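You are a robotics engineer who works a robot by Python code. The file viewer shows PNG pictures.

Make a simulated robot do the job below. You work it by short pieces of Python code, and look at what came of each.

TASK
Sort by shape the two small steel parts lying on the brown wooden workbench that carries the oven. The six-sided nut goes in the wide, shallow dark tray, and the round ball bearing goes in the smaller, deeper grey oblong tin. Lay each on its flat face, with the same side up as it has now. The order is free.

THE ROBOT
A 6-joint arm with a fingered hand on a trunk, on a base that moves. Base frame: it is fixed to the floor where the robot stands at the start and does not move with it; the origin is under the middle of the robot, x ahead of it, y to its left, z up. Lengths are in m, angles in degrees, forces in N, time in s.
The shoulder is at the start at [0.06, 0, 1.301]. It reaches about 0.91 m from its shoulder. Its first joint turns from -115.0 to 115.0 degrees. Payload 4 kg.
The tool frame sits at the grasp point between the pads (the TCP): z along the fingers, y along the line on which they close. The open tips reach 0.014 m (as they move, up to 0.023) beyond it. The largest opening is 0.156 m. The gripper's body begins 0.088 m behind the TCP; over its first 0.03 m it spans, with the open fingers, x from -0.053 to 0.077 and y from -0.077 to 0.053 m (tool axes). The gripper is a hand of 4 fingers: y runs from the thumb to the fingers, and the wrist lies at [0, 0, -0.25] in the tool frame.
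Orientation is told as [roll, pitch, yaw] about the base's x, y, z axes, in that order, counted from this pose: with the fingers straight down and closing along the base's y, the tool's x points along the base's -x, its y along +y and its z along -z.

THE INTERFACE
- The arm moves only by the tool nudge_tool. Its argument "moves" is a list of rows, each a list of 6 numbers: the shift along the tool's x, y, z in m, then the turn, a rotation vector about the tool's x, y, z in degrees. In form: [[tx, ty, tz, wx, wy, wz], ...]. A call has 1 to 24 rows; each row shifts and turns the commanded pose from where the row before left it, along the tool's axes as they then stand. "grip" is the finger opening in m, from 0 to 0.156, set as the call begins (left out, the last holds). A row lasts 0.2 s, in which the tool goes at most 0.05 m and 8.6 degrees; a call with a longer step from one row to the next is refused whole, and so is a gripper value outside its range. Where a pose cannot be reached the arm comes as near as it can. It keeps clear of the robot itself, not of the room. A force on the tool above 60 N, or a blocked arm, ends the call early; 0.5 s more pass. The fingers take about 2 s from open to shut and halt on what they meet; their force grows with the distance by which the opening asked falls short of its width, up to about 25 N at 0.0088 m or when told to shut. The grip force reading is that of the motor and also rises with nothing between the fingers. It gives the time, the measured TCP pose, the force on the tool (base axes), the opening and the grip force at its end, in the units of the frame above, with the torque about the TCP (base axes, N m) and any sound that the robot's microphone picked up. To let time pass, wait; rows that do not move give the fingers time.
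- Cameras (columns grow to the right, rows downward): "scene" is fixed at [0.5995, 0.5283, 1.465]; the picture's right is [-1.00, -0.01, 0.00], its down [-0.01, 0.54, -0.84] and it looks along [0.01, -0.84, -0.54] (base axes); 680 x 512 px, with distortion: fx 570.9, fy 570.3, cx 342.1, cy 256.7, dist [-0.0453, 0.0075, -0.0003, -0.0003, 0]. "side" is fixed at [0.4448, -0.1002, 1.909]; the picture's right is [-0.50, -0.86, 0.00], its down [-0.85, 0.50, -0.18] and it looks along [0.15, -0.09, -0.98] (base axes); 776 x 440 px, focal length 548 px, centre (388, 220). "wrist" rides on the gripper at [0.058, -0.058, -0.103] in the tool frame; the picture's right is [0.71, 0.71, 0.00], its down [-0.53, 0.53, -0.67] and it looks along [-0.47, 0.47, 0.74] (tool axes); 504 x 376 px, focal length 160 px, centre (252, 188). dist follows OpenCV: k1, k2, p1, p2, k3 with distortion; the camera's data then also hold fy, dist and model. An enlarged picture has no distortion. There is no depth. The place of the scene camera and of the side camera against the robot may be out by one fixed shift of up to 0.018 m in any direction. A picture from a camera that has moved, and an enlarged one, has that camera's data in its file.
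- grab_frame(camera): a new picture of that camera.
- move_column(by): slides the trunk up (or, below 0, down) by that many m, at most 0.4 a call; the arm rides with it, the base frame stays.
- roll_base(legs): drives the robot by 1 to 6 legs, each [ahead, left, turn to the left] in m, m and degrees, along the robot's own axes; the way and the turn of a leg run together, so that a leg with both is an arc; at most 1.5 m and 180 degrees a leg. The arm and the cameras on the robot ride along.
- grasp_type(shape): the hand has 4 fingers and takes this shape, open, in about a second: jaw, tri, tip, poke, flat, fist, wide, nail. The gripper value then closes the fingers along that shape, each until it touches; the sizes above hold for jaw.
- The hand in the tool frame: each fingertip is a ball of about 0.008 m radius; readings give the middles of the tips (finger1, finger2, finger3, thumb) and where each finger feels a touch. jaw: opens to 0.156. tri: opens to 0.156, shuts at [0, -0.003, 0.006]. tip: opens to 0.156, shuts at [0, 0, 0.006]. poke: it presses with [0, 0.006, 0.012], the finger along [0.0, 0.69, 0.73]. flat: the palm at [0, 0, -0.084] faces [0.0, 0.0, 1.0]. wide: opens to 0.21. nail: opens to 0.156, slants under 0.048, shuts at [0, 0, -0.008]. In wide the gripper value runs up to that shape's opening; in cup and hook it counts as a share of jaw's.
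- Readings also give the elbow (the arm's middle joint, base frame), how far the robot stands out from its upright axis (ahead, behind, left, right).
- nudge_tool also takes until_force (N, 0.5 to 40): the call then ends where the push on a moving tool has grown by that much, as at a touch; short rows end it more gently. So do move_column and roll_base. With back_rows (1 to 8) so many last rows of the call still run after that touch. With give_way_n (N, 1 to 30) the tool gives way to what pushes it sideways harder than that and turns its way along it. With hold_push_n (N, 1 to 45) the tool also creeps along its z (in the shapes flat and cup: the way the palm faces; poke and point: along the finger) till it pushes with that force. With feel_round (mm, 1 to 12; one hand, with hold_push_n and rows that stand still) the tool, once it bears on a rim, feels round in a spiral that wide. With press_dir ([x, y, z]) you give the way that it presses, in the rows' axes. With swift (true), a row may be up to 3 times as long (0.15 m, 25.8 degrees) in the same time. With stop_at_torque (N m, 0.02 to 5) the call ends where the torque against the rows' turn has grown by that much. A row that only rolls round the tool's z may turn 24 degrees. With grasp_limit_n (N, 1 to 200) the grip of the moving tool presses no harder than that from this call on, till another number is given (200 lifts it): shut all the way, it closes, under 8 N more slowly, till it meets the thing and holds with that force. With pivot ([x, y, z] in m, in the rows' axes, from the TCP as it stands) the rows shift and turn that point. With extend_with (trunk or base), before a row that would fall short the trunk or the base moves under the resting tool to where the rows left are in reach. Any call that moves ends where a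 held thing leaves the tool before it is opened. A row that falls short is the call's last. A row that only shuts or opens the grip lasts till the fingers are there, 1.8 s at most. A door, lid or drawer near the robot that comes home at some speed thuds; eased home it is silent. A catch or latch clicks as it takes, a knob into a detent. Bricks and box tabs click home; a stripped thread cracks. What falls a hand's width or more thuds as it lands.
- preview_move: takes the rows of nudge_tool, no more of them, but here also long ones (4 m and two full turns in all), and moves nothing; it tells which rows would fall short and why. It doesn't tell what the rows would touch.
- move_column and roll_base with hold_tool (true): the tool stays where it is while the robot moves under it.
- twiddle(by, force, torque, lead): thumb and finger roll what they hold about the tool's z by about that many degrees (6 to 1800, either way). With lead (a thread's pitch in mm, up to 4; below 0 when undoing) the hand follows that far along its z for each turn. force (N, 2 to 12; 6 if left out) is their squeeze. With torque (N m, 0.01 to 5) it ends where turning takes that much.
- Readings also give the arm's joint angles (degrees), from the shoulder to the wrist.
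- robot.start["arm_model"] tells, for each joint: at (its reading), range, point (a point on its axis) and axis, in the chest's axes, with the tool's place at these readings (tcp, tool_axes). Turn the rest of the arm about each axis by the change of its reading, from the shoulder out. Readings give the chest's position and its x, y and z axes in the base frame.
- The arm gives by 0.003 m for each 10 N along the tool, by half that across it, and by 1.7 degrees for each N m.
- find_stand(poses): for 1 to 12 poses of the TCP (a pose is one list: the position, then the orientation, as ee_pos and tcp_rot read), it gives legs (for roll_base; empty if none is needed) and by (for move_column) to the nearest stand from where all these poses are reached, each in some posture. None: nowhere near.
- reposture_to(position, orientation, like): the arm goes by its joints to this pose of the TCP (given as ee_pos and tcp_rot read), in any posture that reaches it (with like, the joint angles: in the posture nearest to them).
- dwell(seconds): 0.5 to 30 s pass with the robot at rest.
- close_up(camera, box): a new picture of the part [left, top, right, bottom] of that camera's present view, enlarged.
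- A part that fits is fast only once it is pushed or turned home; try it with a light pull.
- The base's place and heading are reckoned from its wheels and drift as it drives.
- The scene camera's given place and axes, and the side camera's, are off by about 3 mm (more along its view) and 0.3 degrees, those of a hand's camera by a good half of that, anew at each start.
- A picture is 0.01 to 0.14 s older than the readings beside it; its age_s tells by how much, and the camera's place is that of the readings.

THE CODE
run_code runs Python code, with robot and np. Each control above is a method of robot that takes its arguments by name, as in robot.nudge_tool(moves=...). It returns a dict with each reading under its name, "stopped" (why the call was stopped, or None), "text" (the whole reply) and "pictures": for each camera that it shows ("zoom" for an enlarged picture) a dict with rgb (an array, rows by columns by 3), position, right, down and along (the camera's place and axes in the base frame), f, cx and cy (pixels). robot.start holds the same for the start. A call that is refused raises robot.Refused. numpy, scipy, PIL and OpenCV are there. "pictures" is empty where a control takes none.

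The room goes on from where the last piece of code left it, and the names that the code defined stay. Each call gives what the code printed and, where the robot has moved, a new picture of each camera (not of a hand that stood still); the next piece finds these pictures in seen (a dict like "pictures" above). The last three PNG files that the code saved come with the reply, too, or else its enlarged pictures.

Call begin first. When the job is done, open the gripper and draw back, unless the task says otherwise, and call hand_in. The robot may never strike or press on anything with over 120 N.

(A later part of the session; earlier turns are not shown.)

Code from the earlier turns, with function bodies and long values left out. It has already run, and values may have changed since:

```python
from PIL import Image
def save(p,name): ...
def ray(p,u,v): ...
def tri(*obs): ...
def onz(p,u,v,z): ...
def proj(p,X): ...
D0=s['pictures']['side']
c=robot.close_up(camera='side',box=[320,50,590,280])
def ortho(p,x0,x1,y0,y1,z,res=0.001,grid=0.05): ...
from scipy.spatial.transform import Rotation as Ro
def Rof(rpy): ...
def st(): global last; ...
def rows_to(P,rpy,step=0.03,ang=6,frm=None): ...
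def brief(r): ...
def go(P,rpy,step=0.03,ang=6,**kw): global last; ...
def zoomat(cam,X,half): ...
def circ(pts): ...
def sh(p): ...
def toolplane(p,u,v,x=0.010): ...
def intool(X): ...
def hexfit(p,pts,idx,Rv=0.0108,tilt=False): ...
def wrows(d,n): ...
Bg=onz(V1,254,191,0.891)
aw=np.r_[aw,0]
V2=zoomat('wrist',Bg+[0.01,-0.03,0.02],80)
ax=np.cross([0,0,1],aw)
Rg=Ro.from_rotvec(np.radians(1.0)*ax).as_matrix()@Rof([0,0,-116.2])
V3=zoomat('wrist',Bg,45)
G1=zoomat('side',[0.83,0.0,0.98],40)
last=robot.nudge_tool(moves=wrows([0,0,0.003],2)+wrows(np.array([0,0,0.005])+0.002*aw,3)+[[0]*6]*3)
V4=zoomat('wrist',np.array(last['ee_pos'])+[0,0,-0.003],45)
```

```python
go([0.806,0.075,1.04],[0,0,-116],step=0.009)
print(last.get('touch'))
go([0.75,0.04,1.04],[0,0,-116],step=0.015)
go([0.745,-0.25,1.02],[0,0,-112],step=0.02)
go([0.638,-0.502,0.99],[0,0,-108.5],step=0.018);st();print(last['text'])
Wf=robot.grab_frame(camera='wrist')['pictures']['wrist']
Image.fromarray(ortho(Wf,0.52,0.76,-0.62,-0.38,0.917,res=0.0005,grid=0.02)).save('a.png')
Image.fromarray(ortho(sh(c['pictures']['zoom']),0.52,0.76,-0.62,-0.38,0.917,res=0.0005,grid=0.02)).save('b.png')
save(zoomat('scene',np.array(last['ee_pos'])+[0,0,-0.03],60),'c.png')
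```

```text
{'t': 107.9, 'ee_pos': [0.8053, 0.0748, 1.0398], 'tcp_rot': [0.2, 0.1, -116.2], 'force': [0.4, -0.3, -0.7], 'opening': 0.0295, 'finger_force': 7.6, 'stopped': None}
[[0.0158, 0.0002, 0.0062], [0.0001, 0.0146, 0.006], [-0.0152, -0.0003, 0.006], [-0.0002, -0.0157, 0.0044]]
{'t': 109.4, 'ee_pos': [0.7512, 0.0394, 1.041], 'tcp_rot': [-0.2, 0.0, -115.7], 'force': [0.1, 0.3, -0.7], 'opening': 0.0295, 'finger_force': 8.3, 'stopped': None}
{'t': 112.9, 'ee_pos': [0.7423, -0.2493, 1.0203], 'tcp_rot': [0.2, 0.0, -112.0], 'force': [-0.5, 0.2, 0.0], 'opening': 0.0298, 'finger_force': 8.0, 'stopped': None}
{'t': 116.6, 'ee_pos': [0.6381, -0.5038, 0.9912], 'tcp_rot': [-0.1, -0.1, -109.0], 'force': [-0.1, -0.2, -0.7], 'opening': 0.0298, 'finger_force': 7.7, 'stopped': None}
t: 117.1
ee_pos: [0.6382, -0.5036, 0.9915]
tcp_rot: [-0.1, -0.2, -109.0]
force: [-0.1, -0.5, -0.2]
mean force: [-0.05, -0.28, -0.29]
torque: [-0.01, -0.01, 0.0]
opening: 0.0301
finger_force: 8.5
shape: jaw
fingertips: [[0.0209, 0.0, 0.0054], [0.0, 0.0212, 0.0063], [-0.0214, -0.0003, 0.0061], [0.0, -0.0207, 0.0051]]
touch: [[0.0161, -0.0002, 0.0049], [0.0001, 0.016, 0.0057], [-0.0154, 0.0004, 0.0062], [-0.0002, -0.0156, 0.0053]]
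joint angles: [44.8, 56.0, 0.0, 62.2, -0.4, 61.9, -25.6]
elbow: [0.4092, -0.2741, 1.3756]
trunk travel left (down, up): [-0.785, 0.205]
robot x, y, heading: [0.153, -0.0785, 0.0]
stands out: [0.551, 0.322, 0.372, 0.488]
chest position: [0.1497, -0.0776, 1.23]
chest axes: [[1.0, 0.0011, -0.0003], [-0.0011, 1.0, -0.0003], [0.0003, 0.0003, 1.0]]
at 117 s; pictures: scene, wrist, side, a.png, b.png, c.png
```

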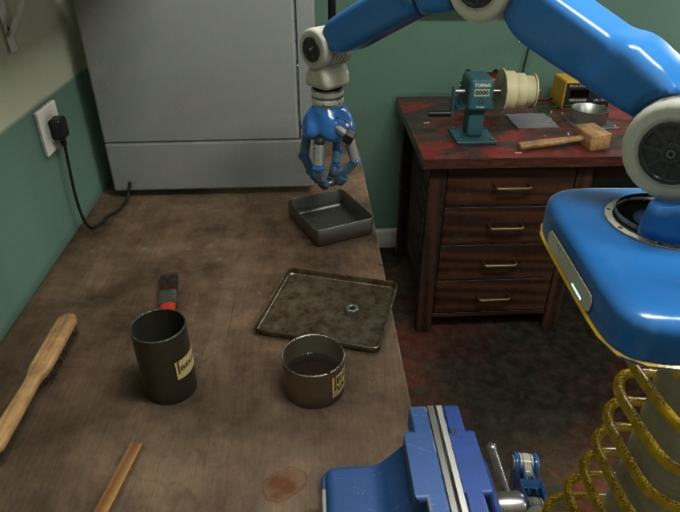

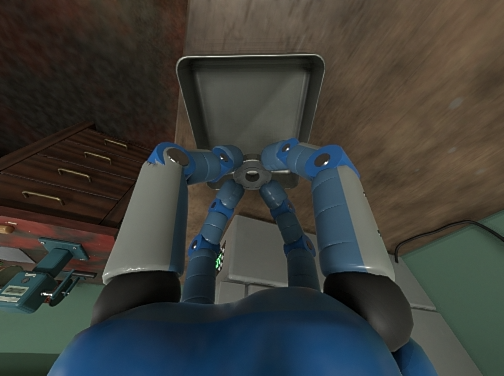

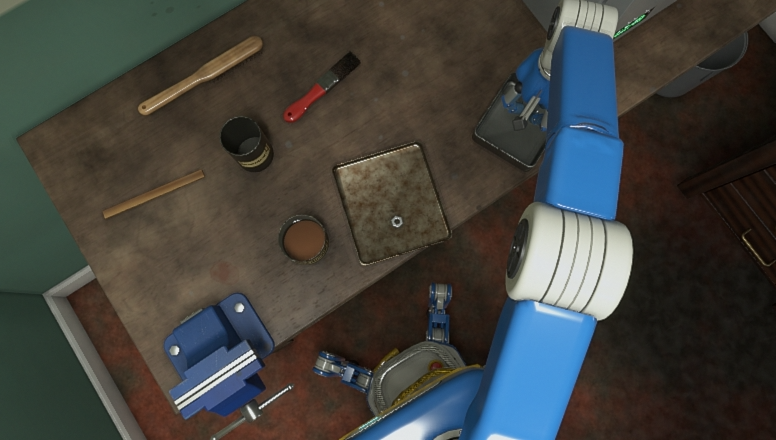

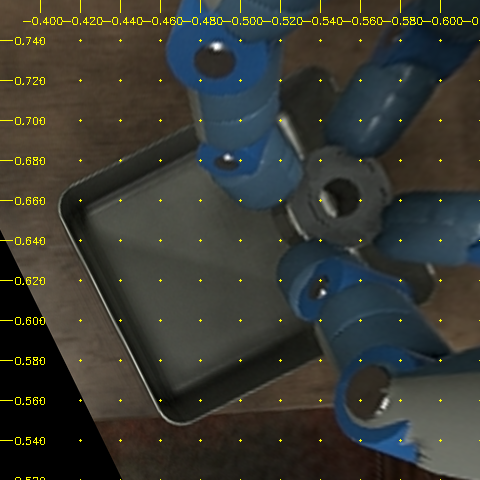

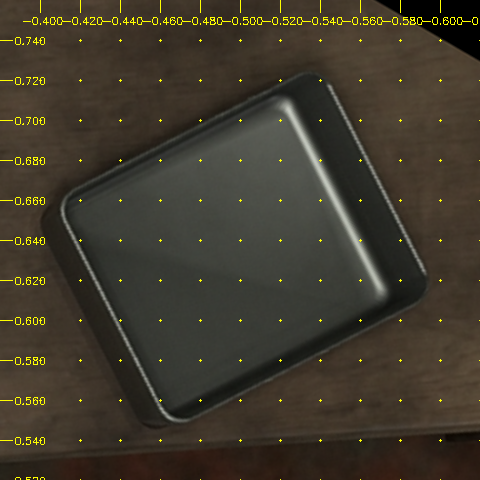

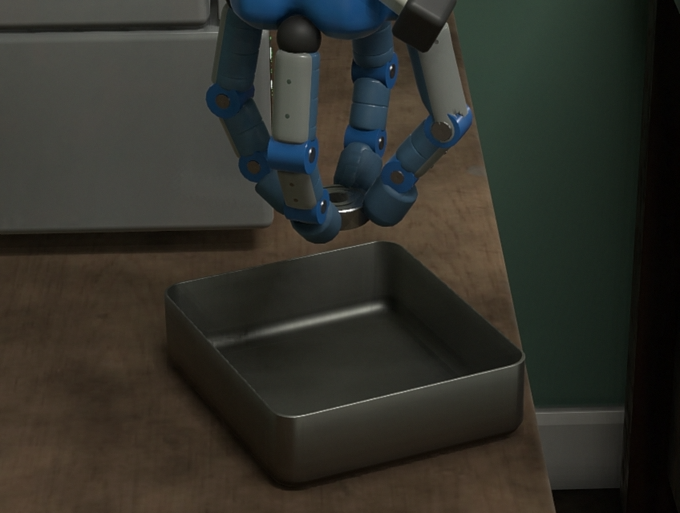

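```python
go([0.638,-0.503,0.91],[0,0,-108.5],step=0.007,until_force=2.5)
if not last['stopped']:
    last=robot.nudge_tool(moves=wrows([0,0,-0.002],4)+wrows([0,0,-0.001],12),until_force=2.5)
print(last['text'])
V5=zoomat('wrist',np.array(last['ee_pos'])+[0,0,-0.003],45);save(V5,'b.png')
save(zoomat('scene',np.array(last['ee_pos'])+[0,0,0.02],45),'a.png')
```

```text
{'t': 121.0, 'ee_pos': [0.638, -0.5015, 0.9089], 'tcp_rot': [0.2, -0.1, -107.9], 'force': [0.2, 0.4, 0.3], 'opening': 0.0301, 'finger_force': 8.2, 'stopped': None}
t: 123.5
ee_pos: [0.6383, -0.5032, 0.8989]
tcp_rot: [0.2, -0.1, -107.9]
force: [0.7, 0.6, 1.4]
torque: [0.03, -0.01, -0.01]
opening: 0.0304
finger_force: 7.7
shape: jaw
fingertips: [[0.0223, 0.0003, 0.0062], [0.0, 0.0212, 0.0063], [-0.0214, -0.0003, 0.0061], [0.0, -0.0207, 0.0051]]
touch: [[0.0161, -0.0003, 0.005], [0.0, 0.0155, 0.0061], [-0.015, 0.0, 0.0066], [-0.0003, -0.0149, 0.0052]]
joint angles: [44.8, 65.7, 0.0, 60.1, 0.0, 54.0, -26.9]
elbow: [0.4185, -0.2895, 1.3236]
joints allow a turn about the tool's z of: [200.0, -140.0]
trunk travel left (down, up): [-0.785, 0.205]
robot x, y, heading: [0.153, -0.0785, 0.0]
stands out: [0.552, 0.322, 0.372, 0.488]
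chest position: [0.1493, -0.0779, 1.2295]
chest axes: [[1.0, 0.0011, 0.0001], [-0.0011, 1.0, -0.0001], [-0.0001, 0.0001, 1.0]]
stopped in row 10: the force on the tool changed by as much as was asked; the commanded pose now lies on the row's line, as far along as the tool got
at 123 s; pictures: scene, wrist, side, b.png, a.png
```

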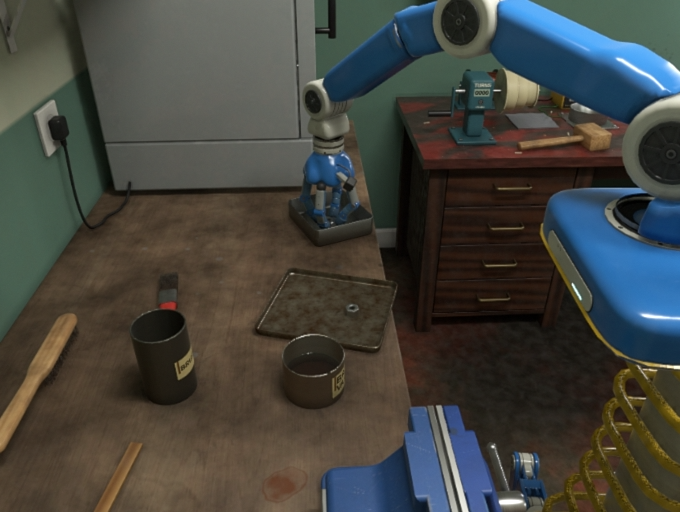

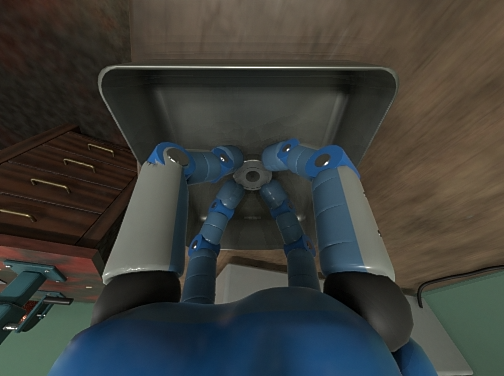

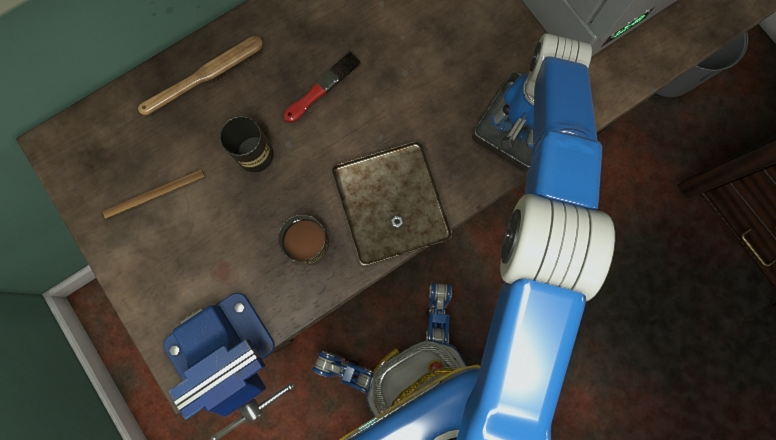

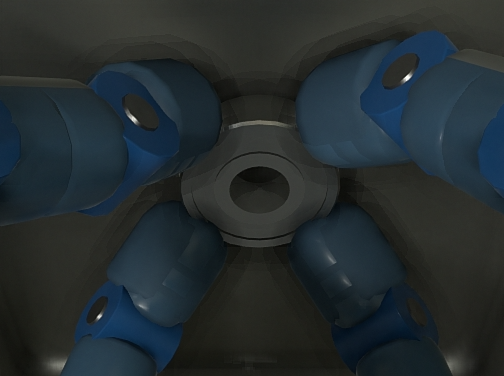

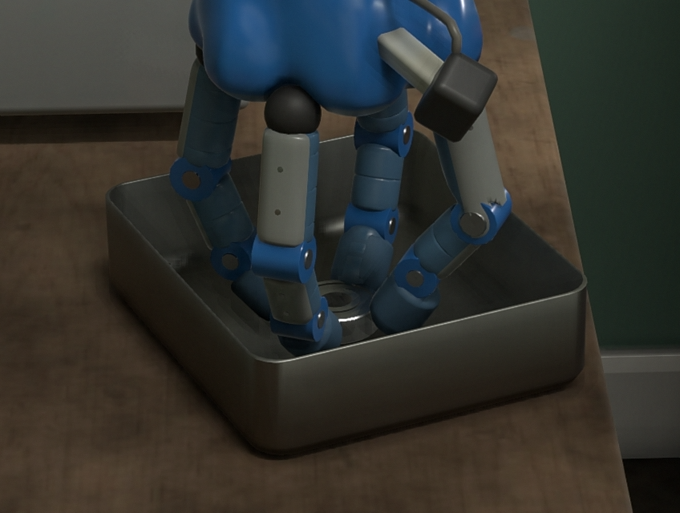

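```python
last=robot.nudge_tool(moves=[[0]*6]*5,grip=0.044);print(last['text'])
last=robot.nudge_tool(moves=wrows([0,0,0.004],5)+wrows([0,0,0.012],8));brief(last)
save(zoomat('wrist',[0.638,-0.503,0.89],50),'a.png')
go([0.62,-0.48,1.13],[0,0,-108.5],step=0.025)
go([0.44,-0.47,1.15],[0,0,-108.5],step=0.025)
last=robot.nudge_tool(moves=[[0]*6]*4,grip=0.12)
last=robot.dwell(seconds=2);brief(last)
save(robot.close_up(camera='scene',box=[240,170,420,360])['pictures']['zoom'],'b.png')
E=robot.grab_frame(camera='side')['pictures']['side']
Image.fromarray(np.vstack([ortho(D0,0.45,1.1,-0.7,0.35,0.893,res=0.0012,grid=0),ortho(E,0.45,1.1,-0.7,0.35,0.893,res=0.0012,grid=0)])).save('c.png')
```

```text
t: 125.8
ee_pos: [0.6383, -0.5033, 0.8994]
tcp_rot: [0.1, -0.1, -107.9]
force: [-0.6, -0.2, 1.0]
mean force: [-0.18, -0.15, 0.91]
torque: [0.03, 0.07, 0.01]
opening: 0.0439
finger_force: 0.1
shape: jaw
fingertips: [[0.029, 0.0003, 0.006], [-0.0001, 0.0298, 0.0064], [-0.0296, 0.0001, 0.0052], [-0.0003, -0.0302, 0.0066]]
touch: [-, -, -, [-0.001, -0.032, 0.0151]]
joint angles: [44.8, 65.8, 0.0, 60.0, 0.0, 54.1, -26.8]
elbow: [0.4185, -0.2895, 1.3236]
joints allow a turn about the tool's z of: [200.0, -140.0]
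trunk travel left (down, up): [-0.785, 0.205]
robot x, y, heading: [0.153, -0.0785, 0.0]
stands out: [0.558, 0.322, 0.372, 0.495]
chest position: [0.1494, -0.0779, 1.2296]
chest axes: [[1.0, 0.0011, 0.0001], [-0.0011, 1.0, -0.0001], [-0.0001, 0.0001, 1.0]]
{'t': 128.9, 'ee_pos': [0.6381, -0.4999, 1.0139], 'tcp_rot': [0.1, 0.0, -107.9], 'force': [0.0, 0.1, 0.5], 'opening': 0.0442, 'finger_force': 0.0, 'stopped': None}
{'t': 130.3, 'ee_pos': [0.6204, -0.4835, 1.1299], 'tcp_rot': [0.2, -0.1, -108.5], 'force': [0.5, 0.5, -0.1], 'opening': 0.0442, 'finger_force': 0.2, 'stopped': None}
{'t': 132.4, 'ee_pos': [0.4389, -0.4697, 1.1509], 'tcp_rot': [0.3, 0.0, -108.9], 'force': [-0.8, 0.3, 0.4], 'opening': 0.0442, 'finger_force': 0.2, 'stopped': None}
{'t': 136.4, 'ee_pos': [0.4394, -0.4696, 1.1508], 'tcp_rot': [0.0, 0.0, -108.9], 'force': [-0.7, -0.3, 0.2], 'opening': 0.1188, 'finger_force': 0.0, 'stopped': None}
at 136 s; pictures: scene, wrist, side, a.png, b.png, c.png
```

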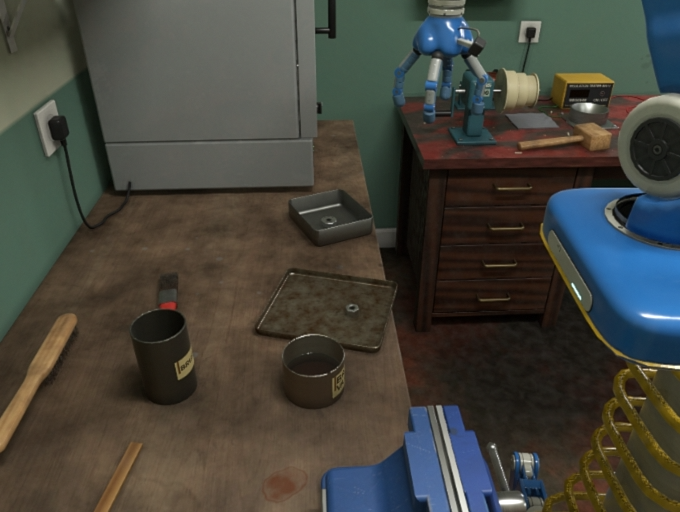

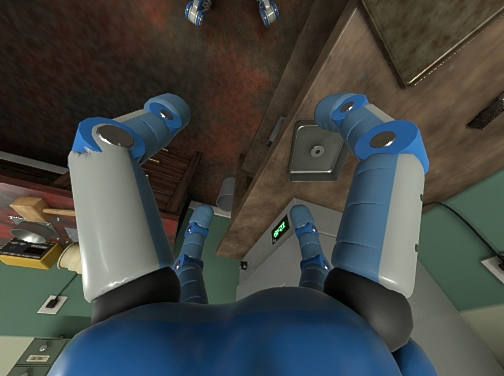

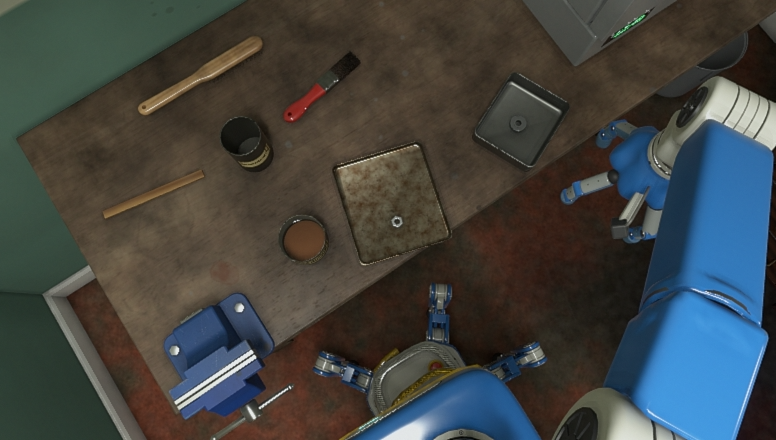

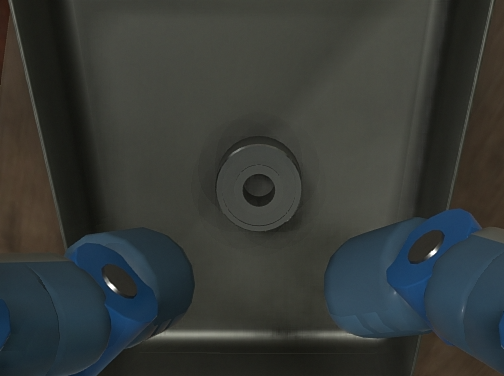

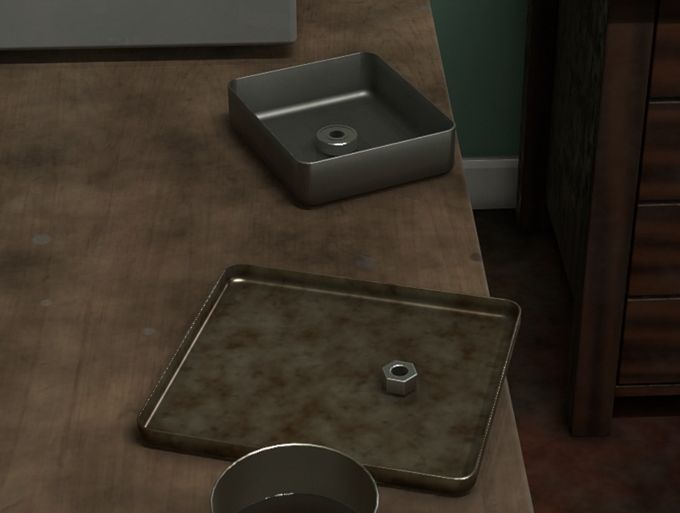

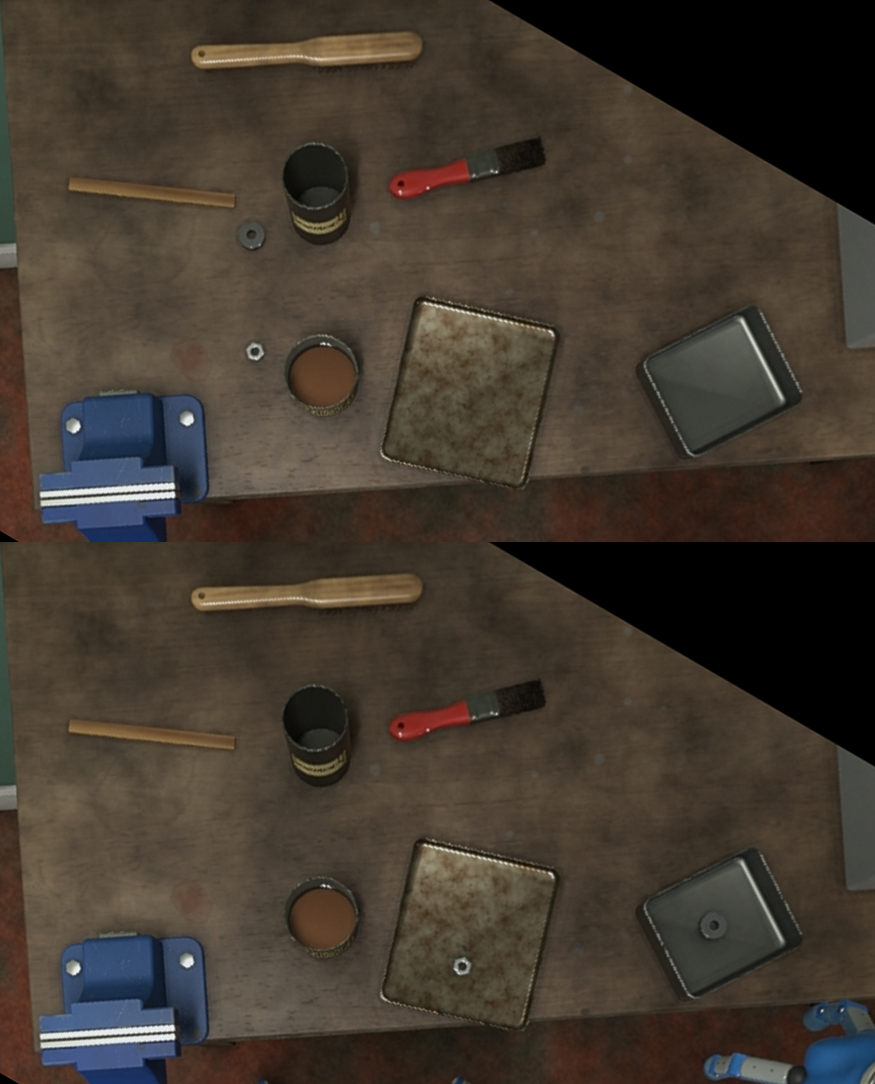

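Request:
hand_in()

```text
Handed in.
```

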